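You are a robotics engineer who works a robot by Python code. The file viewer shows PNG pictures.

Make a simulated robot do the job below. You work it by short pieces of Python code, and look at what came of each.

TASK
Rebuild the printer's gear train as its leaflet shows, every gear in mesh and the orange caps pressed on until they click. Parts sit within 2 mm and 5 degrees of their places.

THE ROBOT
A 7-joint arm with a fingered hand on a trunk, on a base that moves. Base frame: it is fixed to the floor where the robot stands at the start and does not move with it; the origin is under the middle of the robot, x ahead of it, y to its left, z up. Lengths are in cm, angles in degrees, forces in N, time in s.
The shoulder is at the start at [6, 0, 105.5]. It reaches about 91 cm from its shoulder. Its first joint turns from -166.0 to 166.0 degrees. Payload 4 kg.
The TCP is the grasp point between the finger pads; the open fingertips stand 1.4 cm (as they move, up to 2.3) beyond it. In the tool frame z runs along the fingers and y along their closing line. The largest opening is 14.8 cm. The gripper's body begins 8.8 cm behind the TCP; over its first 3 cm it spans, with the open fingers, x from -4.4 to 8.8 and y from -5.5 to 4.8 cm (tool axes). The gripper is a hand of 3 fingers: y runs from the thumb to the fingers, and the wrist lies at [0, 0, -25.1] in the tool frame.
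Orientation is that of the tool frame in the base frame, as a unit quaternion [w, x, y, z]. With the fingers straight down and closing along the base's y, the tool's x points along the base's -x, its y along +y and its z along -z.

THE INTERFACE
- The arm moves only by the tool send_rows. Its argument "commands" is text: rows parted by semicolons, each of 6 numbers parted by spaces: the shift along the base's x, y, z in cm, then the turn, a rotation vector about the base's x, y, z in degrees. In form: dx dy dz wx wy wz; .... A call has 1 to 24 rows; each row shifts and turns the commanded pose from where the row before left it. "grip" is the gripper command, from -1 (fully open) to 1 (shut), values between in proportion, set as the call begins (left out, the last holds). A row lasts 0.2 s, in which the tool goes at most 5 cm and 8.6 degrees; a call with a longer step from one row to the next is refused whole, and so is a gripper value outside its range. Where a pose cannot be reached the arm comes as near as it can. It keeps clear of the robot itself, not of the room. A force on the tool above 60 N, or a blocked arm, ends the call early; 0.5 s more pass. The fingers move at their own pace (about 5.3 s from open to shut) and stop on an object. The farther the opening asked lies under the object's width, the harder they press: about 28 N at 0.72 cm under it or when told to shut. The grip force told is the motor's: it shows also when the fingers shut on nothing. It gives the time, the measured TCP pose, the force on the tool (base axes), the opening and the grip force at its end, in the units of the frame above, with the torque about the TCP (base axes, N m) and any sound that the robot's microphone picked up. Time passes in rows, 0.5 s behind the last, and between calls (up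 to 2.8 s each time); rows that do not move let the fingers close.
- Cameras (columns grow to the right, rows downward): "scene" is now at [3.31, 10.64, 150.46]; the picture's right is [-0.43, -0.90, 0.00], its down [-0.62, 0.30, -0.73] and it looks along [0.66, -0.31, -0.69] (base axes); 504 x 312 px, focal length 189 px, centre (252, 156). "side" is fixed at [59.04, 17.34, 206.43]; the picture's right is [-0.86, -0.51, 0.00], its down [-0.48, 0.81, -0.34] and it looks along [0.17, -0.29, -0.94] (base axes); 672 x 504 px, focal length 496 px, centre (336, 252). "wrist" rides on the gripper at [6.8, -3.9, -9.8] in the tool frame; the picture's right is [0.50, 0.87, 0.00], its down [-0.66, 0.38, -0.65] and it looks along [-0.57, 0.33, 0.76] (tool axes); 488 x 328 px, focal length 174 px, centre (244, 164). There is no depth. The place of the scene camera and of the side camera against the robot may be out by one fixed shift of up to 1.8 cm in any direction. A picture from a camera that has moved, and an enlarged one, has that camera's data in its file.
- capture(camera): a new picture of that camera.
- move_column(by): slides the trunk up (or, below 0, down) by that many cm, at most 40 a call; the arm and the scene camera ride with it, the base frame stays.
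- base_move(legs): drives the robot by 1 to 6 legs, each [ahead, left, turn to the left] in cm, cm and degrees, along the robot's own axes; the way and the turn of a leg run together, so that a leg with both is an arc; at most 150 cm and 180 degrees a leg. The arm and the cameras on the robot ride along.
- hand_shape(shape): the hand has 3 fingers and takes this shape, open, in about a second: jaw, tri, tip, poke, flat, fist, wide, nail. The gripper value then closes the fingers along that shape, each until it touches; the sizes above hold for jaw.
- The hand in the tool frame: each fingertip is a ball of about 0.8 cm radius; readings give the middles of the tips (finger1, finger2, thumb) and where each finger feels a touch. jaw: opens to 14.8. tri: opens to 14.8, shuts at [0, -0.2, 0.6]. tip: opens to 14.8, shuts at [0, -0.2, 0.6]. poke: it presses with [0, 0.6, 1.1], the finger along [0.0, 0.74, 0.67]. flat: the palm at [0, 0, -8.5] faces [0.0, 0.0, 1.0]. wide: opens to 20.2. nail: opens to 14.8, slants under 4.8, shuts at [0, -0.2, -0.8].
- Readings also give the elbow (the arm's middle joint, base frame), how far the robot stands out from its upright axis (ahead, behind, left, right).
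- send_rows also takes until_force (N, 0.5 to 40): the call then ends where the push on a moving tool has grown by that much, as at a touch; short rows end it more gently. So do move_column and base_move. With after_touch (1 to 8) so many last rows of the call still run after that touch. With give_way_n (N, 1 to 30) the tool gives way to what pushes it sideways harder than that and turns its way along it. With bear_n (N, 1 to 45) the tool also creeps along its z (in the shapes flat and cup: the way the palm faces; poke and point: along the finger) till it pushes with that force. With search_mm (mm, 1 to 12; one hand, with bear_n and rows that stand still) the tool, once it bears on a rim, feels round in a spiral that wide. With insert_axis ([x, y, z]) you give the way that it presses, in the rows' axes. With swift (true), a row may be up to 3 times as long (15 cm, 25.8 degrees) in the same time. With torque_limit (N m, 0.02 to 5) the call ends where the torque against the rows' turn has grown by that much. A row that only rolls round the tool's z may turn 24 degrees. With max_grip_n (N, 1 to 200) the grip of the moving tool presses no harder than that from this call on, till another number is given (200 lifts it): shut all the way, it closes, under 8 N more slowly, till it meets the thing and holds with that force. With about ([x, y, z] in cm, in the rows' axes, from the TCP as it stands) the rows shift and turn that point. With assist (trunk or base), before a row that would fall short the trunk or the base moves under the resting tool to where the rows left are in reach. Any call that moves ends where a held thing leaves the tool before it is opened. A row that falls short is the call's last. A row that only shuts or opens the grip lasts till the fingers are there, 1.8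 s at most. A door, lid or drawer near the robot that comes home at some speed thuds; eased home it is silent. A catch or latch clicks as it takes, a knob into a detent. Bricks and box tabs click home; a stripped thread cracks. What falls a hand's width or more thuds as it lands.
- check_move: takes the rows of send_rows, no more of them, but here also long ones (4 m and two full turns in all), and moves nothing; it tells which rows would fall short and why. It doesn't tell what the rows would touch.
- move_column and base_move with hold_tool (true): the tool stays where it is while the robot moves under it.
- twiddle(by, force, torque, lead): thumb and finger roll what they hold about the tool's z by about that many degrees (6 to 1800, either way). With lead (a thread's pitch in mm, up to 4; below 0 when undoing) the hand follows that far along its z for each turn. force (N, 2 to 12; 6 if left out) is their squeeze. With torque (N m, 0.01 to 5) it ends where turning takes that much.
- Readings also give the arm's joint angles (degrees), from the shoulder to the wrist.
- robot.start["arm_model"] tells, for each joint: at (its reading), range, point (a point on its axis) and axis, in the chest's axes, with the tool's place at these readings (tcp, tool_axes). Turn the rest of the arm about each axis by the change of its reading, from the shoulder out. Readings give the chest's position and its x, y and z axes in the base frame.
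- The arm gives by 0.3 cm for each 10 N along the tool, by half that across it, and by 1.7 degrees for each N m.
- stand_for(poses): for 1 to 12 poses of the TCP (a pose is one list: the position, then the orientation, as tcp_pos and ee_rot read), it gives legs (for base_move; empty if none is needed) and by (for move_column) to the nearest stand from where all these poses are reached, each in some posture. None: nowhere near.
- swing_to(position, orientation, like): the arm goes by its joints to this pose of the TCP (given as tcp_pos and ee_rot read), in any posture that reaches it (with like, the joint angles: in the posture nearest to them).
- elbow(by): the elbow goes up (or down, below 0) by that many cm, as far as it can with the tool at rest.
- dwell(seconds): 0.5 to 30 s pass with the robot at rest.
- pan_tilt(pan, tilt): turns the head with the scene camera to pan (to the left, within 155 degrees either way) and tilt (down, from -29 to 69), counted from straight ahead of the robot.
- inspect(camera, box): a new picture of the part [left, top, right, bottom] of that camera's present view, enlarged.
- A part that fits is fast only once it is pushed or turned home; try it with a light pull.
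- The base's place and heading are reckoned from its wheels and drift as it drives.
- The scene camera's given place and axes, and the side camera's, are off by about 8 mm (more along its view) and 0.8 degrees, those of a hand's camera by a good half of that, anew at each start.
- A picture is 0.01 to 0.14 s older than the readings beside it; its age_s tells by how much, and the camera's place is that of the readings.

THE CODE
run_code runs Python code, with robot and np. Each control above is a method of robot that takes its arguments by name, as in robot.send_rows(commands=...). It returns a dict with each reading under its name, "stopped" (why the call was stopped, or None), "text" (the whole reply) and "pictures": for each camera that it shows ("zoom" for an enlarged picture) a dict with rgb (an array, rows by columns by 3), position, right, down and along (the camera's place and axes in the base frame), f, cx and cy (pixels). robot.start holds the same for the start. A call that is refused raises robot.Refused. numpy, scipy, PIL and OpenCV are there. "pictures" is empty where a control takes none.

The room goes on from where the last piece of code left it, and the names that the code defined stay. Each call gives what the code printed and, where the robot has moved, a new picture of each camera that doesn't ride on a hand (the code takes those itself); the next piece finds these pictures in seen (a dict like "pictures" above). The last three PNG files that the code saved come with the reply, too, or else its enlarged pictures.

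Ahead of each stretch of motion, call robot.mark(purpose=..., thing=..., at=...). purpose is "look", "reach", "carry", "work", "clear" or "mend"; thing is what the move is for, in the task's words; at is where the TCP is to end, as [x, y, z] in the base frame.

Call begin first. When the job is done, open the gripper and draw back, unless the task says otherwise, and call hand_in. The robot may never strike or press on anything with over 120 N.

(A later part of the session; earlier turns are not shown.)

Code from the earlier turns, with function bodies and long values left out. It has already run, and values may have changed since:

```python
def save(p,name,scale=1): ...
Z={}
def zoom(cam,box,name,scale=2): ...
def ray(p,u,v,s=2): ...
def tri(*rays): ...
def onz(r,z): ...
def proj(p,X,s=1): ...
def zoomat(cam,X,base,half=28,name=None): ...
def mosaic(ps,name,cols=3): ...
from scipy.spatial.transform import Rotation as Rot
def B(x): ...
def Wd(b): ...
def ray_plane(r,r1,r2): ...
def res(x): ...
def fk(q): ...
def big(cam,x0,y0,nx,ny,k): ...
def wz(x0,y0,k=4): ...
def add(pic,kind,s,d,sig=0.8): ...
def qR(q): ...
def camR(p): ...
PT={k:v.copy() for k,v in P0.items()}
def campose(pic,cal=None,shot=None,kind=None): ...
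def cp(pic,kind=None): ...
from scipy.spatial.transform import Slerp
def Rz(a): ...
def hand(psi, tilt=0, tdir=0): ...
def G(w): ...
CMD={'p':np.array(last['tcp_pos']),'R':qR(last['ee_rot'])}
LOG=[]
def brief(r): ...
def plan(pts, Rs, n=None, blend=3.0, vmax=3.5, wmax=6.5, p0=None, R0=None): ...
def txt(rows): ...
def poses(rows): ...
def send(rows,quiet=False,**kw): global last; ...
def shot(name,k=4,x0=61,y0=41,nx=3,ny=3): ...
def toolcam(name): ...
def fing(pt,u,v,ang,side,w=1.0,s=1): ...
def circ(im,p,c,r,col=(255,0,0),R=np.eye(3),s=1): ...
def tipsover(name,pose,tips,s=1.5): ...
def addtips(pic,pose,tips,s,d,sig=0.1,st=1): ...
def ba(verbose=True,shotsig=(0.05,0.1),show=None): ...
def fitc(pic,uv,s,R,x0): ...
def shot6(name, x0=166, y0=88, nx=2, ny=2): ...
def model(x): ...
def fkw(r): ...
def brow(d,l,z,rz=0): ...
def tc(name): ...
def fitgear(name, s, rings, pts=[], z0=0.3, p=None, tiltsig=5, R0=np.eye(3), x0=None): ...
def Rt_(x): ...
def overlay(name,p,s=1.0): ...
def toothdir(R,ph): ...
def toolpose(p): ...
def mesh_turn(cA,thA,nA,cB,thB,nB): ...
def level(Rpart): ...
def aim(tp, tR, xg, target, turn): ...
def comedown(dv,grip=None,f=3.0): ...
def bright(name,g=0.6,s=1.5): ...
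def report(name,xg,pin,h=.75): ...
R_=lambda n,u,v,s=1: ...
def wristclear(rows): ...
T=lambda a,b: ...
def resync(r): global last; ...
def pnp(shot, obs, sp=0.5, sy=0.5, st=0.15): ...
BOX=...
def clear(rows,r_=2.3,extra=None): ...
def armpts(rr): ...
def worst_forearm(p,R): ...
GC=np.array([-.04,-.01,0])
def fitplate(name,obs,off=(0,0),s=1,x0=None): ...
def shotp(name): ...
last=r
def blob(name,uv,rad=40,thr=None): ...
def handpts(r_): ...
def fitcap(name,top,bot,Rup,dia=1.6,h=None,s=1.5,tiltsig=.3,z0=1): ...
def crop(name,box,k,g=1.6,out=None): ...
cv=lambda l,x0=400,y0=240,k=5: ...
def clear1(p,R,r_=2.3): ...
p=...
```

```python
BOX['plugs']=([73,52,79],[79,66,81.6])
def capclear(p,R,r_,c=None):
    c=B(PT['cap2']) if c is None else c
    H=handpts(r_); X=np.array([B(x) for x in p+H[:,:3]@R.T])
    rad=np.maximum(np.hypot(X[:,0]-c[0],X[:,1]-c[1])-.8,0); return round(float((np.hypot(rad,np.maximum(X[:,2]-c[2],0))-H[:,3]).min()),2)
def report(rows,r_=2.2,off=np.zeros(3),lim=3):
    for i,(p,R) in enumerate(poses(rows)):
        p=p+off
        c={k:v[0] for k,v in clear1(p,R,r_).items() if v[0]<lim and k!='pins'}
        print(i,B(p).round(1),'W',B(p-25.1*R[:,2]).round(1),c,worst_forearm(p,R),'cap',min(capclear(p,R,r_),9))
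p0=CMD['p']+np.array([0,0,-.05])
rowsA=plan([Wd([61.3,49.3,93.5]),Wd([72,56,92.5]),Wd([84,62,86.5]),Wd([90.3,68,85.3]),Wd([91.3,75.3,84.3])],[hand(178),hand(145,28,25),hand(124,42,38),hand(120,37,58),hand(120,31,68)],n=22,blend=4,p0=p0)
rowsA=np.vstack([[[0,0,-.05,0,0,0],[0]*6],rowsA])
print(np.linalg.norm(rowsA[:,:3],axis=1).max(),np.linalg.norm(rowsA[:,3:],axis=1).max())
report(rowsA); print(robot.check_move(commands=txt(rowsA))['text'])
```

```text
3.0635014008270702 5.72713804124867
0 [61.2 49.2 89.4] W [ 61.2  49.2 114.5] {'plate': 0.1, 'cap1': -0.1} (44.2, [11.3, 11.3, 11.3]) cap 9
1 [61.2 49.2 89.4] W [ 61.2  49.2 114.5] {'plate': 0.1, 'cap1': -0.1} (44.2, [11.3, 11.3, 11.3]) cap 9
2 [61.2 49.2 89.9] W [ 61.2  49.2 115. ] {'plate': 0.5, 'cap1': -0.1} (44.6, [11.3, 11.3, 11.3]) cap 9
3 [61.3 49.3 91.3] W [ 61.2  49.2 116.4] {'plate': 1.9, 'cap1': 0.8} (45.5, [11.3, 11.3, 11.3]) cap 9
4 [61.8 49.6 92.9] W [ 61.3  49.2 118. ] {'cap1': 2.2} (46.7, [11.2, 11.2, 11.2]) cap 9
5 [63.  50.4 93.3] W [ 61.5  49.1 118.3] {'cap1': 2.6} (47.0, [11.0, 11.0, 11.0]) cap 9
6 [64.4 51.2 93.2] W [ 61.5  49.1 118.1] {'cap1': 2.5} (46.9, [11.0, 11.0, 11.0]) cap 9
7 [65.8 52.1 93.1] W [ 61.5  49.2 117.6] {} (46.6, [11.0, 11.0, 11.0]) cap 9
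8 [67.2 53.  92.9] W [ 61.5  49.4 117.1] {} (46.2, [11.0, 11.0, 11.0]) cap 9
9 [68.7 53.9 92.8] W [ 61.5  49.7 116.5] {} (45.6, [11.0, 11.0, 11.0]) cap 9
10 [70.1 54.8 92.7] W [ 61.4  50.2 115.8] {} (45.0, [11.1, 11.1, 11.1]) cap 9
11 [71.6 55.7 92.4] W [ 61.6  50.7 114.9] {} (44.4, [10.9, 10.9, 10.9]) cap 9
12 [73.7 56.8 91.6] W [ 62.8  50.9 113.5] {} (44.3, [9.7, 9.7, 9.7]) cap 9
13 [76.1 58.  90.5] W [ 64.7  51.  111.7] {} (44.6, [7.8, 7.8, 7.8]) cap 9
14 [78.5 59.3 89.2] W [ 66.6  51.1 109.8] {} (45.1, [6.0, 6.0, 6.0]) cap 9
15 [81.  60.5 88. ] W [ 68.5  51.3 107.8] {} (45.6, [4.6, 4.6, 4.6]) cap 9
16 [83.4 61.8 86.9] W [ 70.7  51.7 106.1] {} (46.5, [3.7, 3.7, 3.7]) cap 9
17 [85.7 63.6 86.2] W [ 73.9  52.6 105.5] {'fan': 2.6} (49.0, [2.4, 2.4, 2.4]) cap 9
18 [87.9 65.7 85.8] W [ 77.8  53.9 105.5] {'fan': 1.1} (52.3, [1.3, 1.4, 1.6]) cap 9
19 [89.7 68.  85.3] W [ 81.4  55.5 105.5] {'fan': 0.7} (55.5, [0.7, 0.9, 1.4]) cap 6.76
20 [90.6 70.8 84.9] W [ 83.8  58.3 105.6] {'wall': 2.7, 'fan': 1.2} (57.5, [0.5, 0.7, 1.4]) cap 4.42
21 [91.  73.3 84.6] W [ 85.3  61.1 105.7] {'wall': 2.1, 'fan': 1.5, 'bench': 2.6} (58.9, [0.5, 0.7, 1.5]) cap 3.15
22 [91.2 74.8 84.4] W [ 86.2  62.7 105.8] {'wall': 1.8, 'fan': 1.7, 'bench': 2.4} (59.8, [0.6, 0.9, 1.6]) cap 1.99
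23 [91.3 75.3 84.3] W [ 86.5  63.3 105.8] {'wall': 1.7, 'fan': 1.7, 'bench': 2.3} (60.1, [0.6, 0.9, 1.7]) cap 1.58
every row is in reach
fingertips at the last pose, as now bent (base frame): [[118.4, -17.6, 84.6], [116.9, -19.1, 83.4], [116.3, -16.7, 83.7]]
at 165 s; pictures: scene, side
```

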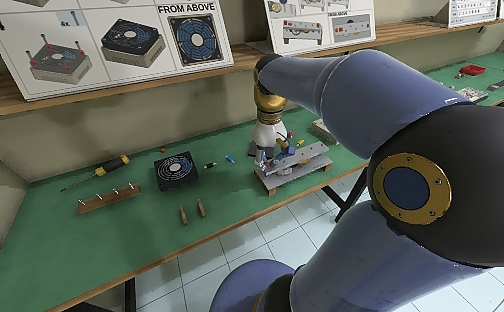

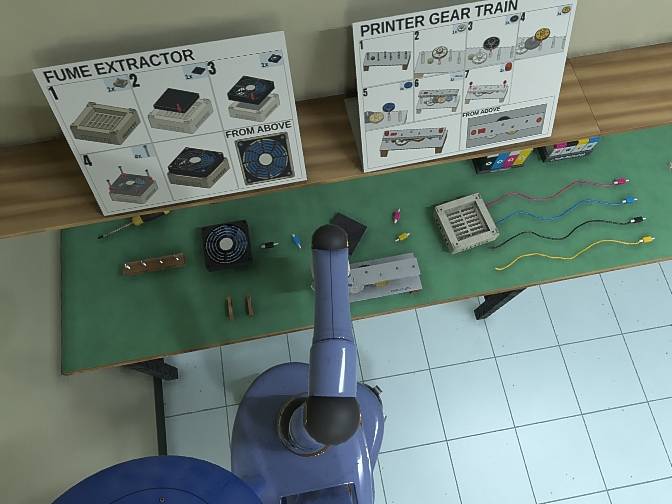

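```python
rowsA=plan([Wd([61.3,49.3,93.5]),Wd([72,55,92]),Wd([85,60.5,86.5]),Wd([91,67,85.8]),Wd([91.3,75.5,84.5])],[hand(178),hand(145,28,25),hand(124,45,38),hand(120,44,60),hand(120,37,70)],n=22,blend=4,p0=p0)
rowsA=np.vstack([[[0,0,-.05,0,0,0],[0]*6],rowsA])
print(np.linalg.norm(rowsA[:,:3],axis=1).max(),np.linalg.norm(rowsA[:,3:],axis=1).max())
report(rowsA); print(robot.check_move(commands=txt(rowsA))['text'])
print([(j['at'],j['range']) for j in robot.start['arm_model']['joints']] if 'joints' in robot.start['arm_model'] else robot.start['arm_model'])
```

```text
3.091997772956218 6.047909708666583
0 [61.2 49.2 89.4] W [ 61.2  49.2 114.5] {'plate': 0.1, 'cap1': -0.1} (44.2, [11.3, 11.3, 11.3]) cap 9
1 [61.2 49.2 89.4] W [ 61.2  49.2 114.5] {'plate': 0.1, 'cap1': -0.1} (44.2, [11.3, 11.3, 11.3]) cap 9
2 [61.2 49.2 89.9] W [ 61.2  49.2 115. ] {'plate': 0.6, 'cap1': -0.1} (44.6, [11.3, 11.3, 11.3]) cap 9
3 [61.3 49.3 91.4] W [ 61.2  49.2 116.5] {'plate': 2.0, 'cap1': 0.9} (45.6, [11.3, 11.3, 11.3]) cap 9
4 [61.9 49.6 93. ] W [ 61.4  49.2 118. ] {'cap1': 2.3} (46.8, [11.1, 11.1, 11.1]) cap 9
5 [63.2 50.3 93.2] W [ 61.5  48.9 118.2] {'cap1': 2.4} (47.0, [11.0, 11.0, 11.0]) cap 9
6 [64.7 51.1 93. ] W [ 61.5  48.8 117.8] {'cap1': 2.4} (46.8, [11.0, 11.0, 11.0]) cap 9
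7 [66.2 51.9 92.8] W [ 61.5  48.8 117.3] {} (46.5, [11.0, 11.0, 11.0]) cap 9
8 [67.7 52.7 92.6] W [ 61.5  48.9 116.6] {} (46.0, [11.0, 11.0, 11.0]) cap 9
9 [69.2 53.5 92.4] W [ 61.4  49.1 115.9] {} (45.3, [11.1, 11.1, 11.1]) cap 9
10 [70.7 54.3 92.2] W [ 61.4  49.5 115. ] {} (44.6, [11.1, 11.1, 11.1]) cap 9
11 [72.5 55.2 91.7] W [ 62.   49.8 113.8] {} (44.2, [10.5, 10.5, 10.5]) cap 9
12 [75.  56.3 90.7] W [ 63.7  49.7 112.2] {} (44.5, [8.8, 8.8, 8.8]) cap 9
13 [77.6 57.4 89.6] W [ 65.7  49.5 110.2] {} (44.9, [6.9, 6.9, 6.9]) cap 9
14 [80.2 58.5 88.5] W [ 67.6  49.4 108.2] {} (45.5, [5.3, 5.3, 5.3]) cap 9
15 [82.9 59.6 87.4] W [ 69.6  49.5 106.1] {} (46.1, [4.5, 4.5, 4.5]) cap 9
16 [85.3 61.1 86.6] W [ 72.   49.8 104.7] {} (47.6, [3.9, 3.9, 3.9]) cap 9
17 [87.3 63.1 86.2] W [ 75.4  50.5 104.4] {} (50.3, [2.9, 2.9, 3.1]) cap 9
18 [89.3 65.2 86. ] W [ 79.   51.3 104.2] {'fan': 2.1} (53.4, [2.1, 2.2, 2.6]) cap 9
19 [90.7 67.7 85.7] W [ 82.1  52.9 104.1] {'wall': 2.8, 'fan': 1.6} (55.9, [1.8, 1.9, 2.6]) cap 7.34
20 [91.1 70.7 85.2] W [ 83.9  56.  104.2] {'wall': 2.2, 'fan': 1.5} (57.3, [1.5, 1.8, 2.5]) cap 4.94
21 [91.2 73.4 84.8] W [ 85.1  58.9 104.4] {'wall': 1.9, 'fan': 1.6, 'bench': 2.7} (58.4, [1.4, 1.7, 2.5]) cap 3.24
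22 [91.3 75.  84.6] W [ 85.9  60.7 104.5] {'wall': 1.8, 'fan': 1.6, 'bench': 2.5} (59.1, [1.4, 1.7, 2.5]) cap 1.84
23 [91.3 75.5 84.5] W [ 86.1  61.3 104.5] {'wall': 1.7, 'fan': 1.6, 'bench': 2.4} (59.3, [1.4, 1.7, 2.5]) cap 1.44
every row is in reach
fingertips at the last pose, as now bent (base frame): [[118.5, -17.4, 84.9], [117.2, -18.9, 83.6], [116.5, -16.5, 83.9]]
{'at': [-2.83, -17.8, -48.75, 115.39, -13.64, 76.93, -131.38], 'range': [[-164.0, 164.0], [-84.0, 118.0], [-147.0, 147.0], [2.0, 147.0], [-164.0, 164.0], [-115.0, 115.0], [-172.0, 172.0]], 'point': [[6.0, 0.0, -16.17], [6.0, 0.0, 0.02], [2.92, -0.15, 9.63], [-1.85, -3.14, 32.8], [5.75, -10.98, 33.92], [21.82, -25.14, 28.95], [21.82, -25.14, 21.95]], 'axis': [[0.0, 0.0, -1.0], [-0.0493, 0.9988, 0.0], [-0.3053, -0.0151, 0.9521], [0.6824, 0.6939, 0.2298], [0.7309, -0.6439, -0.2262], [0.6611, 0.7503, 0.0], [0.0, 0.0, -1.0]], 'slides': [False, False, False, False, False, False, False], 'tcp': [21.82, -25.14, 3.88], 'tool_axes': [[-1.0, 0.0, 0.0], [0.0, 1.0, 0.0], [0.0, 0.0, -1.0]]}
at 165 s; pictures: scene, side
```

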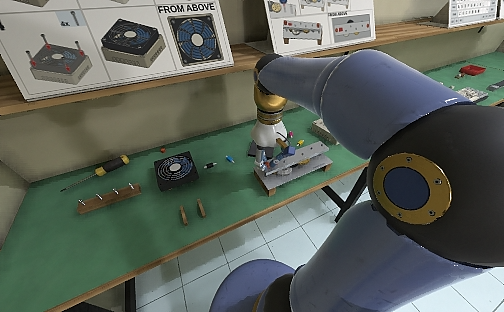

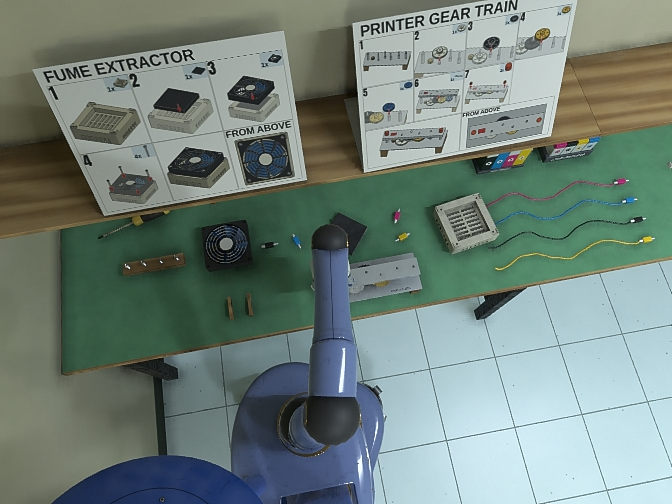

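```python
def retime(dense,v,p0=None,R0=None):
    # dense: many rows; v: relative speeds of the new rows
    p=np.zeros(3); R=Rot.identity(); P=[p]; Rl=[R]
    for r_ in dense: p=p+r_[:3]; R=Rot.from_rotvec(np.radians(r_[3:]))*R; P.append(p); Rl.append(R)
    P=np.array(P); s=np.concatenate([[0],np.cumsum(np.maximum(np.linalg.norm(dense[:,:3],axis=1),np.linalg.norm(dense[:,3:],axis=1)*3.5/6.5))])
    u=np.clip(np.concatenate([[0],np.cumsum(v)])/np.sum(v)*s[-1],0,s[-1])
    X=np.array([np.interp(u,s,P[:,i]) for i in range(3)]).T; Rk=Slerp(s,Rot.concatenate(Rl))(u)
    return np.hstack([np.diff(X,axis=0),np.degrees((Rk[1:]*Rk[:-1].inv()).as_rotvec())])
robot.mark(purpose='clear',thing='orange cap',at=list(CMD['p']+np.array([0,0,2.3])))
r=send([[0,0,-.05,0,0,0],[0]*6,[0,0,.4,0,0,0],[0,0,1.0,0,0,0],[0,0,1.0,0,0,0]],grip=G(2.8))
dense=plan([Wd([62,49.6,93.3]),Wd([72,55,92]),Wd([85,60.5,86.5]),Wd([91,67,85.8]),Wd([91.3,75.5,84.5])],[hand(175,2,25),hand(145,28,25),hand(124,45,38),hand(120,44,60),hand(120,37,70)],n=200,blend=4)
rowsA=retime(dense,np.interp(np.arange(24),[0,2,12,16,20,23],[.25,1,1,.55,.45,.12]))
print(np.linalg.norm(rowsA[:,:3],axis=1).round(1),np.linalg.norm(rowsA[:,3:],axis=1).max())
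clear(rowsA,2.2); ck=robot.check_move(commands=txt(rowsA))['text']; print(ck)
if ck.startswith('every row') and np.linalg.norm(rowsA[:,3:],axis=1).max()<8.5:
    robot.mark(purpose='reach',thing='orange cap',at=list(PT['cap2']+np.array([0,0,.3])))
    r=send(rowsA); print([B(x).round(1) for x in armpts(r)])
    shot6('w63',86,35,4,4)
    p=big('scene',120,100,2,2,6); Z['c63']=p; save(p,'c63.png',1.5)
```

```text
t 167.1 tcpB [61.17 49.2  91.9 ] cmdB [61.18 49.19 91.8 ] rot err [ 0.11  0.02 -0.03] F [ 0.2 -0.1 -0.3] T [-0.01 -0.01  0.  ] w 2.88 ff 0.1 stopped None
    fingertips: [[1.91, 1.14, 0.68], [-1.91, 1.06, 0.54], [-0.02, -2.02, 0.46]] | joint angles: [-52.8, -12.3, -63.0, 105.2, -11.1, 80.7, -68.5] | joints allow a turn about the tool's z of: [250.0, -150.0] | trunk travel left (down, up): [-28.9, 30.1] elbowB [ 29.3  54.3 118.5]
[0.5 1.1 1.6 1.8 1.8 1.8 1.8 1.9 2.6 3.1 3.1 3.1 3.2 2.9 2.3 2.  1.8 1.7
 1.6 1.6 1.5 1.1 0.8 0.4] 6.117662481742088
{'pins': 1.9, 'wall': 1.7, 'fan': 1.4, 'bench': 2.4, 'plate': 2.8, 'cap1': 1.6, 'plugs': 3.4} shelf [10.7, 10.4, 9.6, 9.0, 8.4, 8.0, 7.6, 7.3, 6.9, 5.7, 4.9, 4.2, 3.6, 2.7, 2.6, 2.7, 2.8, 2.8, 2.7, 2.6, 2.5, 2.4, 2.4, 2.4]
every row is in reach
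fingertips at the last pose, as now bent (base frame): [[119.2, -17.3, 85.4], [117.0, -19.6, 83.2], [116.1, -16.0, 83.7]]
t 172.4 tcpB [91.27 75.49 84.5 ] cmdB [91.3 75.5 84.5] rot err [0.02 0.12 0.  ] F [-0.7  0.6  0.2] T [ 0.01 -0.02 -0.01] w 2.85 ff 0.0 stopped None
    fingertips: [[1.91, 1.14, 0.68], [-1.91, 1.06, 0.54], [-0.02, -2.02, 0.46]] | joint angles: [-26.7, 47.1, -50.1, 66.2, 72.0, 82.5, -24.7] | joints allow a turn about the tool's z of: [190.0, -150.0] | trunk travel left (down, up): [-28.9, 30.1] elbowB [ 54.9  69.7 106.5]
[array([30. , 61. , 69.2]), array([30. , 61. , 85.4]), array([36.7, 64.3, 92.2]), array([ 54.8,  70. , 106.6]), array([ 65.6,  68.4, 107.9]), array([ 86.1,  61.3, 104.5]), array([87.5, 65.2, 98.9])]
cam in tool [ 6.836 -4.091 -9.757] cam in cmd [ 6.834 -4.097 -9.777]
at 172 s; pictures: scene, side, w63.png, c63.png
```

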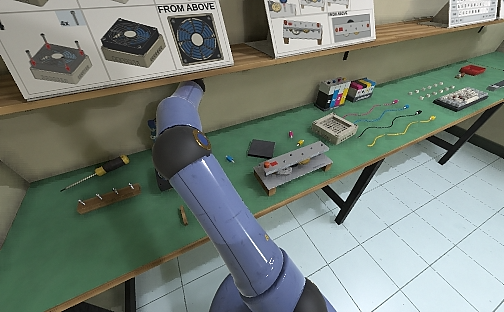

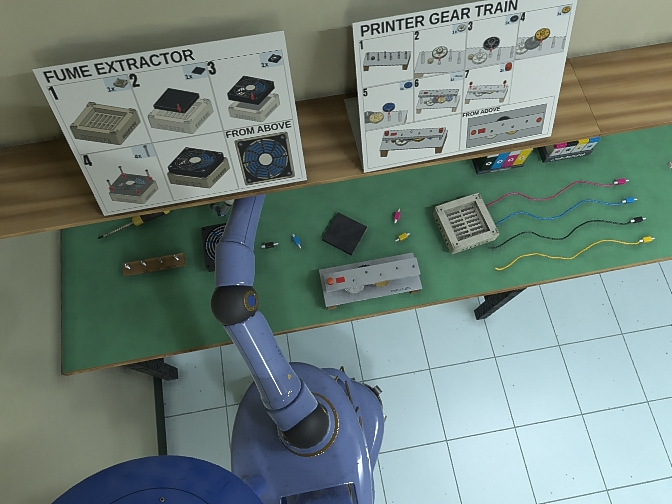

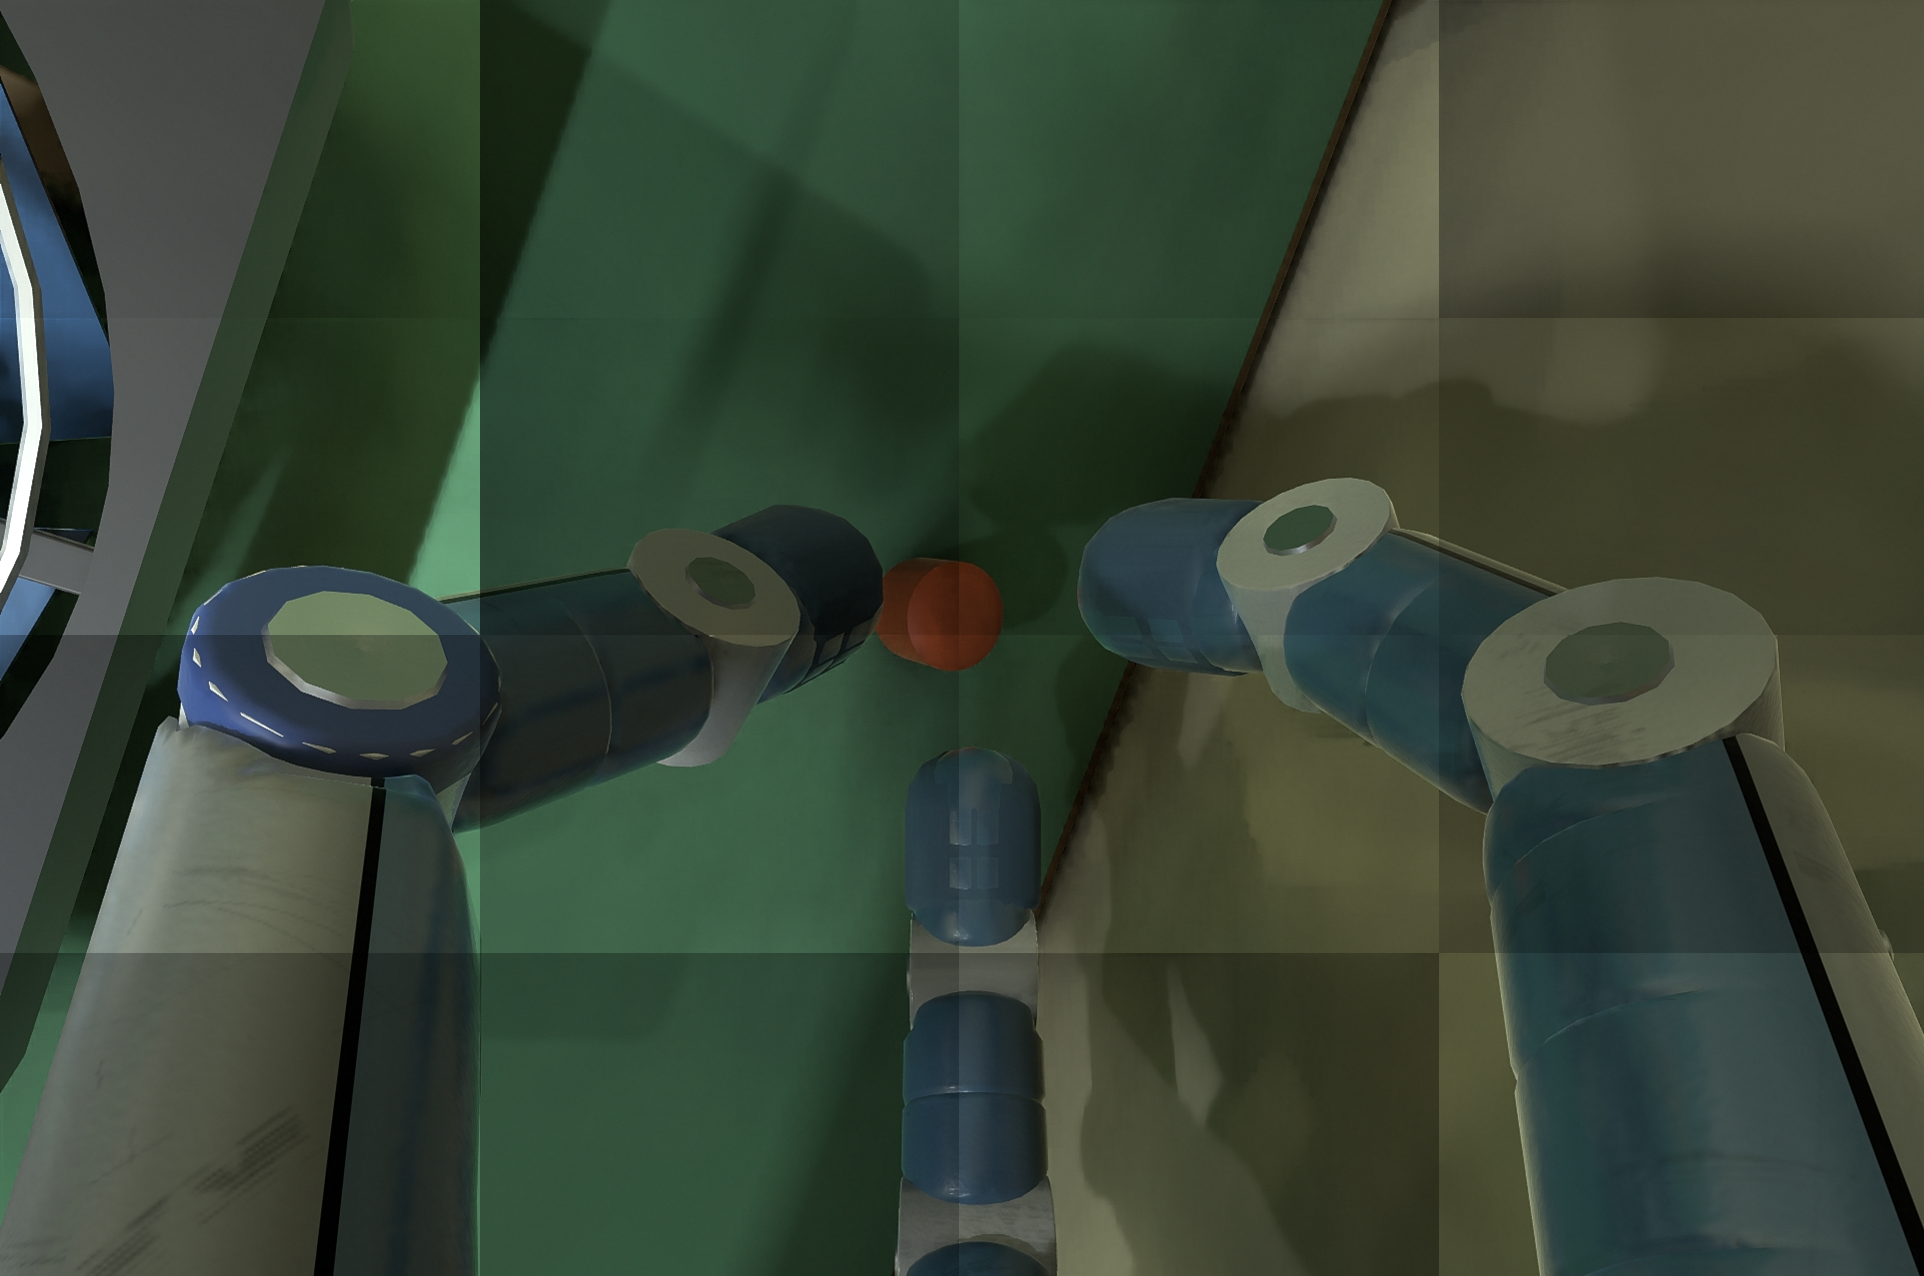

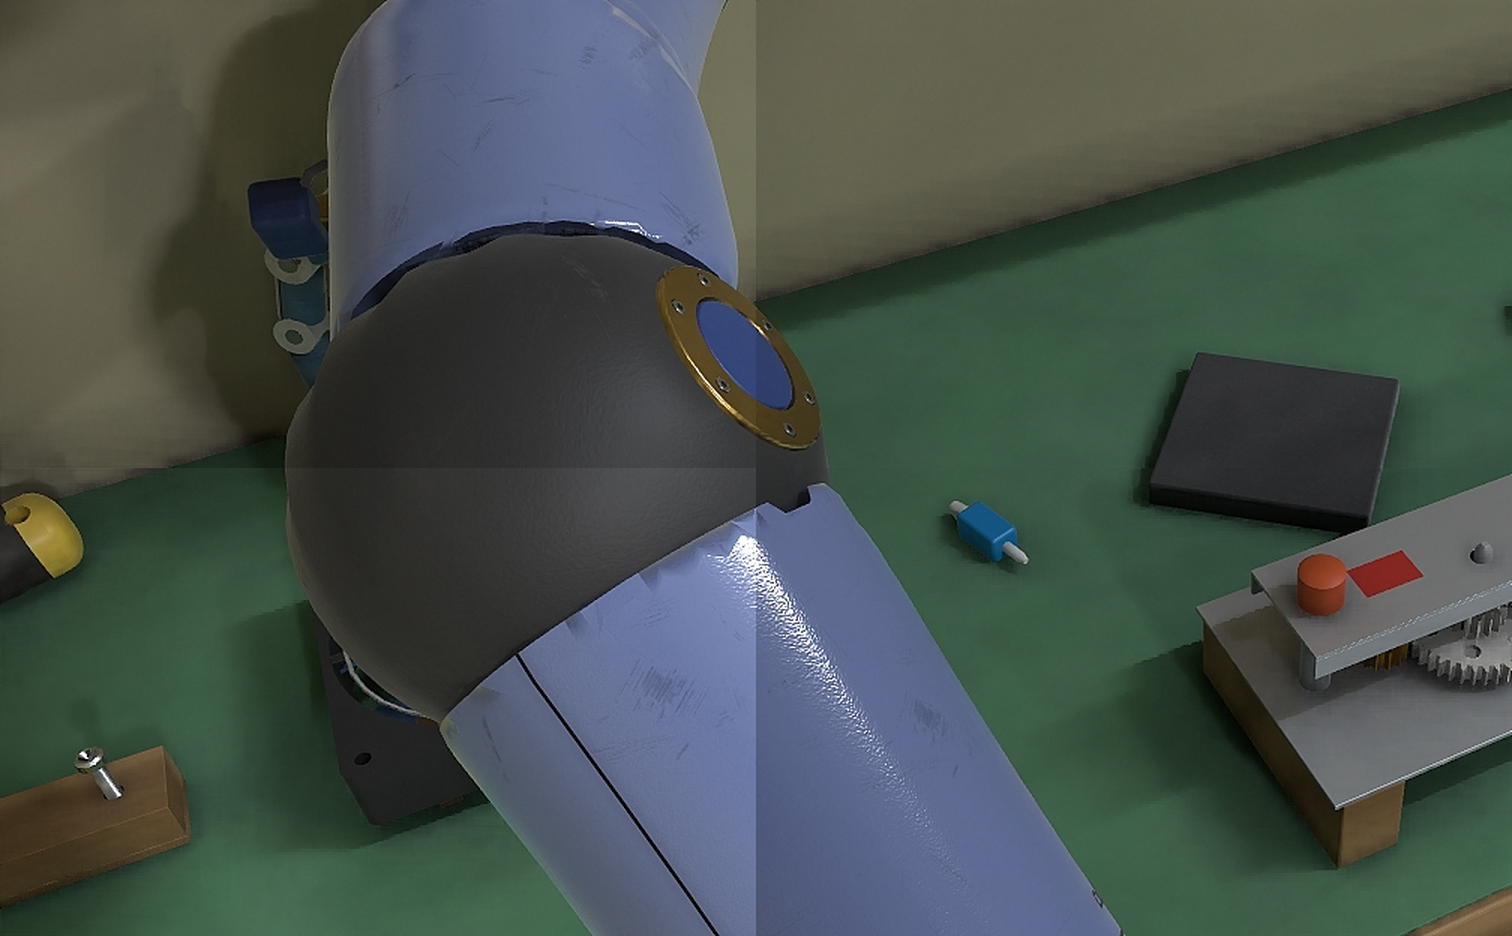

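```python
shot6('w64',204,110,1,1); crop('w64',(130,60,330,260),6,g=2.0)
zoom('wrist',[0,0,488,328],'w64f',3)
crop('w63',(1200,0,1440,400),3,g=2.0)
```

```text
cam in tool [ 6.836 -4.091 -9.757] cam in cmd [ 6.834 -4.097 -9.777]
at 172 s; pictures: w64_c.png, w64f.png, w63_c.png
```

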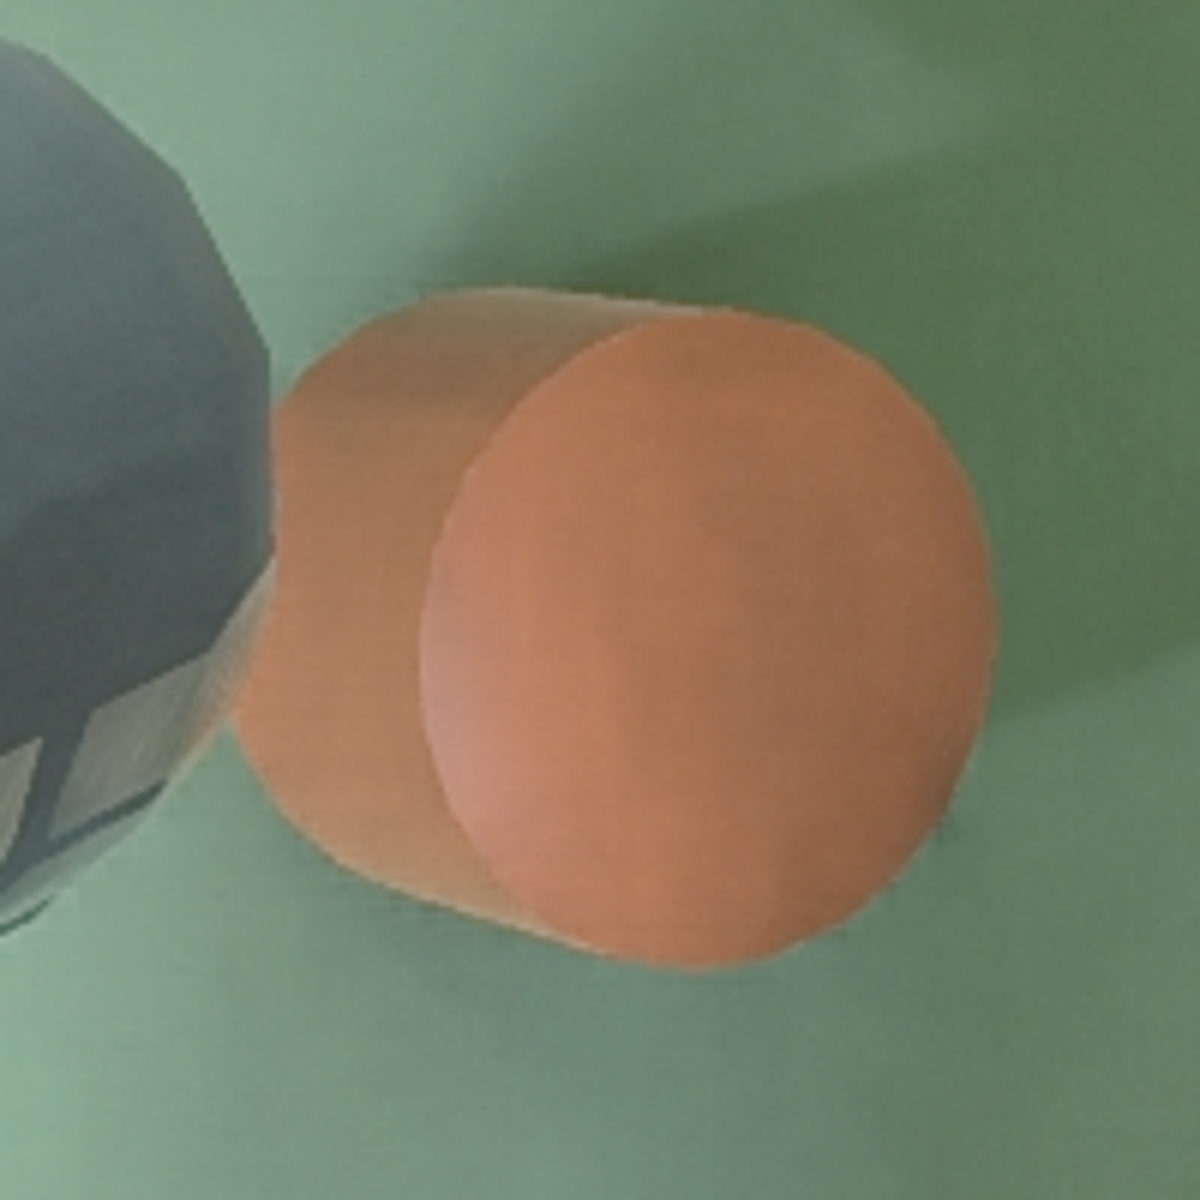

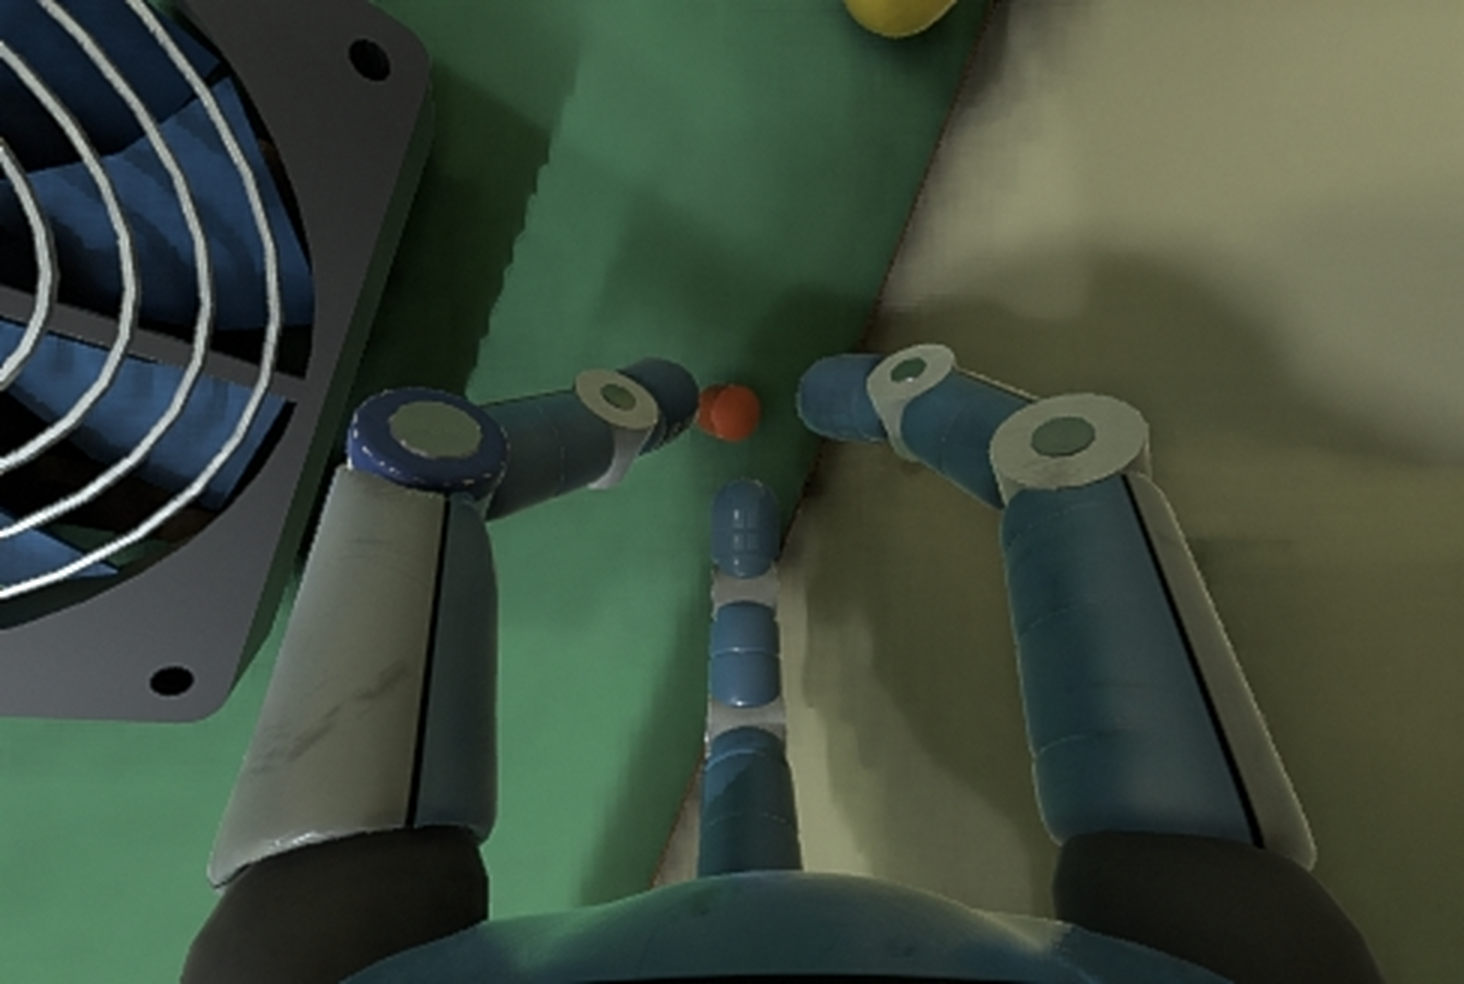

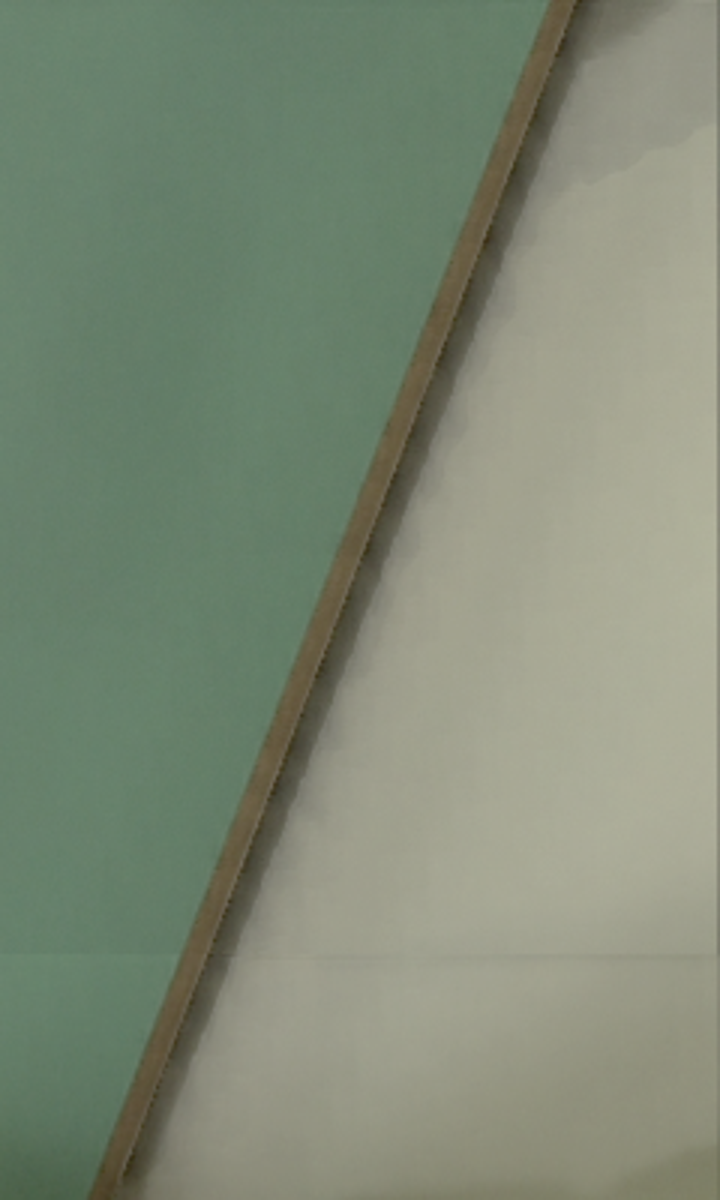

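```python
Rup=CMD['R'].T@hand(120)
x=fitcap('w64',cv([(700,310),(810,325),(885,372),(945,440),(985,530),(997,630),(980,735),(940,825),(870,905),(780,955),(700,970),(620,958),(540,918),(470,830),(432,740),(420,650),(437,545),(480,448),(545,378),(620,333)],130,60,6),cv([(275,412),(320,360),(385,315),(450,292),(510,287),(235,720),(265,785),(310,840),(350,868)],130,60,6),Rup,h=1.27,z0=3)
capc=CMD['p']+CMD['R']@x[:3]; print('cap in cmd frame',B(capc))
q=tc('w63')
def cray(q,u,v,s=1):
    o,d=ray(q,u,v,s); return CMD['p']+CMD['R']@o,CMD['R']@d
zb=capc[2]-1.27
for uv in ((1393,0),(1238,399),(1047,905)): print('edge',B(onz(cray(q,*uv),zb)))
for uv in ((324,0),(0,990)): print('fan',B(onz(cray(q,*uv),zb+4.0)))
print('on z',B(onz(cray(tc('w64'),130+708/6,60+640/6),81.31)))
```

```text
cap top in tool [-1.034  0.402  3.391] tilt [-0.3 -0. ] h 1.268 rms 0.46 sd [0.02 0.01 0.03 0.21 0.2  0.  ]
cap in cmd frame [92.458 76.541 81.29 ]
edge [96.817 89.425 80.02 ]
edge [96.843 82.185 80.02 ]
edge [96.996 72.573 80.02 ]
fan [83.608 78.7   84.02 ]
fan [83.67  70.081 84.02 ]
on z [92.422 76.539 81.31 ]
at 172 s; pictures: none, as the robot has not moved
```

```python
BOX['wall']=([96.85,-50,0],[99,130,200]); PT['cap2']=capc
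TIPS=np.array([[1.88,1.1,.6],[-1.88,1.1,.6],[0,-2.05,.55]])
def over(c,R,gap,dxy=(0,0)):
    p=c+Wd([dxy[0],dxy[1],0])-R@(np.array(GC)+[0,0,.58]); p[2]=c[2]-1.27+.8+gap-(TIPS@R.T)[:,2].min(); return p
R1,R2,R3=hand(120,32,68),hand(120,21,60),hand(120,12,40)
rowsB=plan([over(capc,R1,1.3,(-.15,-.1)),over(capc,R2,.45),over(capc,R3,.2)],[R1,R2,R3],n=12,blend=1.5)
report(rowsB,2.1); ck=robot.check_move(commands=txt(rowsB))['text']; print(ck)
R4=hand(120,6.5,12); rowsC=plan([over(capc,R4,0)],[R4],n=4,p0=over(capc,R3,.2),R0=R3)
print(robot.check_move(commands=txt(np.vstack([rowsB,rowsC])))['text'], worst_forearm(over(capc,R4,0),R4), clear1(over(capc,R4,0),R4,2.1))
if ck.startswith('every') and min(capclear(p,R,2.1) for p,R in poses(rowsB))>.25:
    r=send(rowsB,until_force=4); print([B(x).round(1) for x in armpts(r)])
    shot6('w65',166,88,2,2); bright('w65'); crop('w65',(380,240,620,480),5,g=2.0)
```

```text
0 [91.4 75.6 84.4] W [ 86.2  61.6 104.6] {'wall': 2.2, 'fan': 1.7, 'bench': 2.3} (59.4, [1.5, 1.7, 2.5]) cap 1.5
1 [91.7 75.8 84. ] W [ 86.6  62.3 104.6] {'wall': 2.0, 'fan': 1.6, 'bench': 2.0} (59.7, [1.5, 1.8, 2.6]) cap 1.18
2 [92.  76.1 83.5] W [ 87.   63.5 104.7] {'wall': 1.6, 'fan': 1.7, 'bench': 1.5} (60.3, [1.6, 1.9, 2.7]) cap 0.76
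3 [92.2 76.2 83.1] W [ 87.3  64.8 104.9] {'wall': 1.4, 'fan': 1.7, 'bench': 1.2} (60.7, [1.5, 1.8, 2.6]) cap 0.55
4 [92.3 76.3 82.8] W [ 87.5  66.  105.2] {'wall': 1.3, 'fan': 1.7, 'bench': 0.9} (61.0, [1.4, 1.7, 2.3]) cap 0.48
5 [92.3 76.3 82.5] W [ 87.7  67.3 105.5] {'wall': 1.3, 'fan': 1.7, 'bench': 0.7} (61.4, [1.3, 1.6, 2.0]) cap 0.44
6 [92.4 76.4 82.3] W [ 87.9  68.6 105.7] {'wall': 1.3, 'fan': 1.7, 'bench': 0.5} (61.8, [1.3, 1.6, 1.8]) cap 0.44
7 [92.4 76.4 82.1] W [ 88.   69.9 106. ] {'wall': 1.3, 'fan': 1.7, 'bench': 0.4} (62.2, [1.3, 1.5, 1.5]) cap 0.45
8 [92.4 76.5 82. ] W [ 88.1  71.2 106.2] {'wall': 1.2, 'fan': 1.7, 'bench': 0.3} (62.6, [1.3, 1.3, 1.3]) cap 0.46
9 [92.4 76.5 81.9] W [ 88.3  72.3 106.3] {'wall': 1.2, 'fan': 1.7, 'bench': 0.2} (62.9, [1.2, 1.2, 1.2]) cap 0.46
10 [92.4 76.5 81.9] W [ 88.4  72.9 106.4] {'wall': 1.2, 'fan': 1.7, 'bench': 0.2} (63.1, [1.1, 1.1, 1.1]) cap 0.46
11 [92.4 76.5 81.9] W [ 88.4  73.1 106.4] {'wall': 1.2, 'fan': 1.7, 'bench': 0.2} (63.2, [1.1, 1.1, 1.1]) cap 0.46
every row is in reach
fingertips at the last pose, as now bent (base frame): [[120.8, -17.4, 81.8], [118.0, -20.0, 81.3], [117.3, -16.3, 81.1]]
every row is in reach
fingertips at the last pose, as now bent (base frame): [[120.8, -17.4, 81.2], [118.0, -20.0, 81.1], [117.3, -16.3, 80.9]] (65.0, [1.0, 1.0, 1.0]) {'wall': (0.8, [0.0, 0.0, -12.0, 5.0]), 'fan': (1.9, [0.0, -5.0, -4.5, 1.4]), 'bench': (-0.0, [0.0, -2.1, 0.6, 0.8])}
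t 175.3 tcpB [92.24 76.5  81.9 ] cmdB [92.37 76.5  81.88] rot err [0.36 0.09 0.06] F [ 1.   0.2 -0.6] T [0.01 0.03 0.  ] w 2.85 ff 0.1 stopped None
    fingertips: [[1.91, 1.14, 0.68], [-1.91, 1.06, 0.54], [-0.02, -2.02, 0.46]] | joint angles: [-33.9, 56.2, -58.8, 48.8, 54.4, 84.3, -7.2] | joints allow a turn about the tool's z of: [180.0, -170.0] | trunk travel left (down, up): [-28.9, 30.1] elbowB [ 56.   74.4 102.5]
[array([30. , 61. , 69.2]), array([30. , 61. , 85.4]), array([37. , 65.6, 91. ]), array([ 56. ,  74.3, 102.5]), array([ 66.5,  75.7, 105.5]), array([ 88.3,  73. , 106.5]), array([89.4, 74. , 99.6])]
cam in tool [ 6.757 -4.002 -9.807] cam in cmd [ 6.698 -4.118 -9.893]
at 175 s; pictures: scene, side, w65.png, w65_c.png
```

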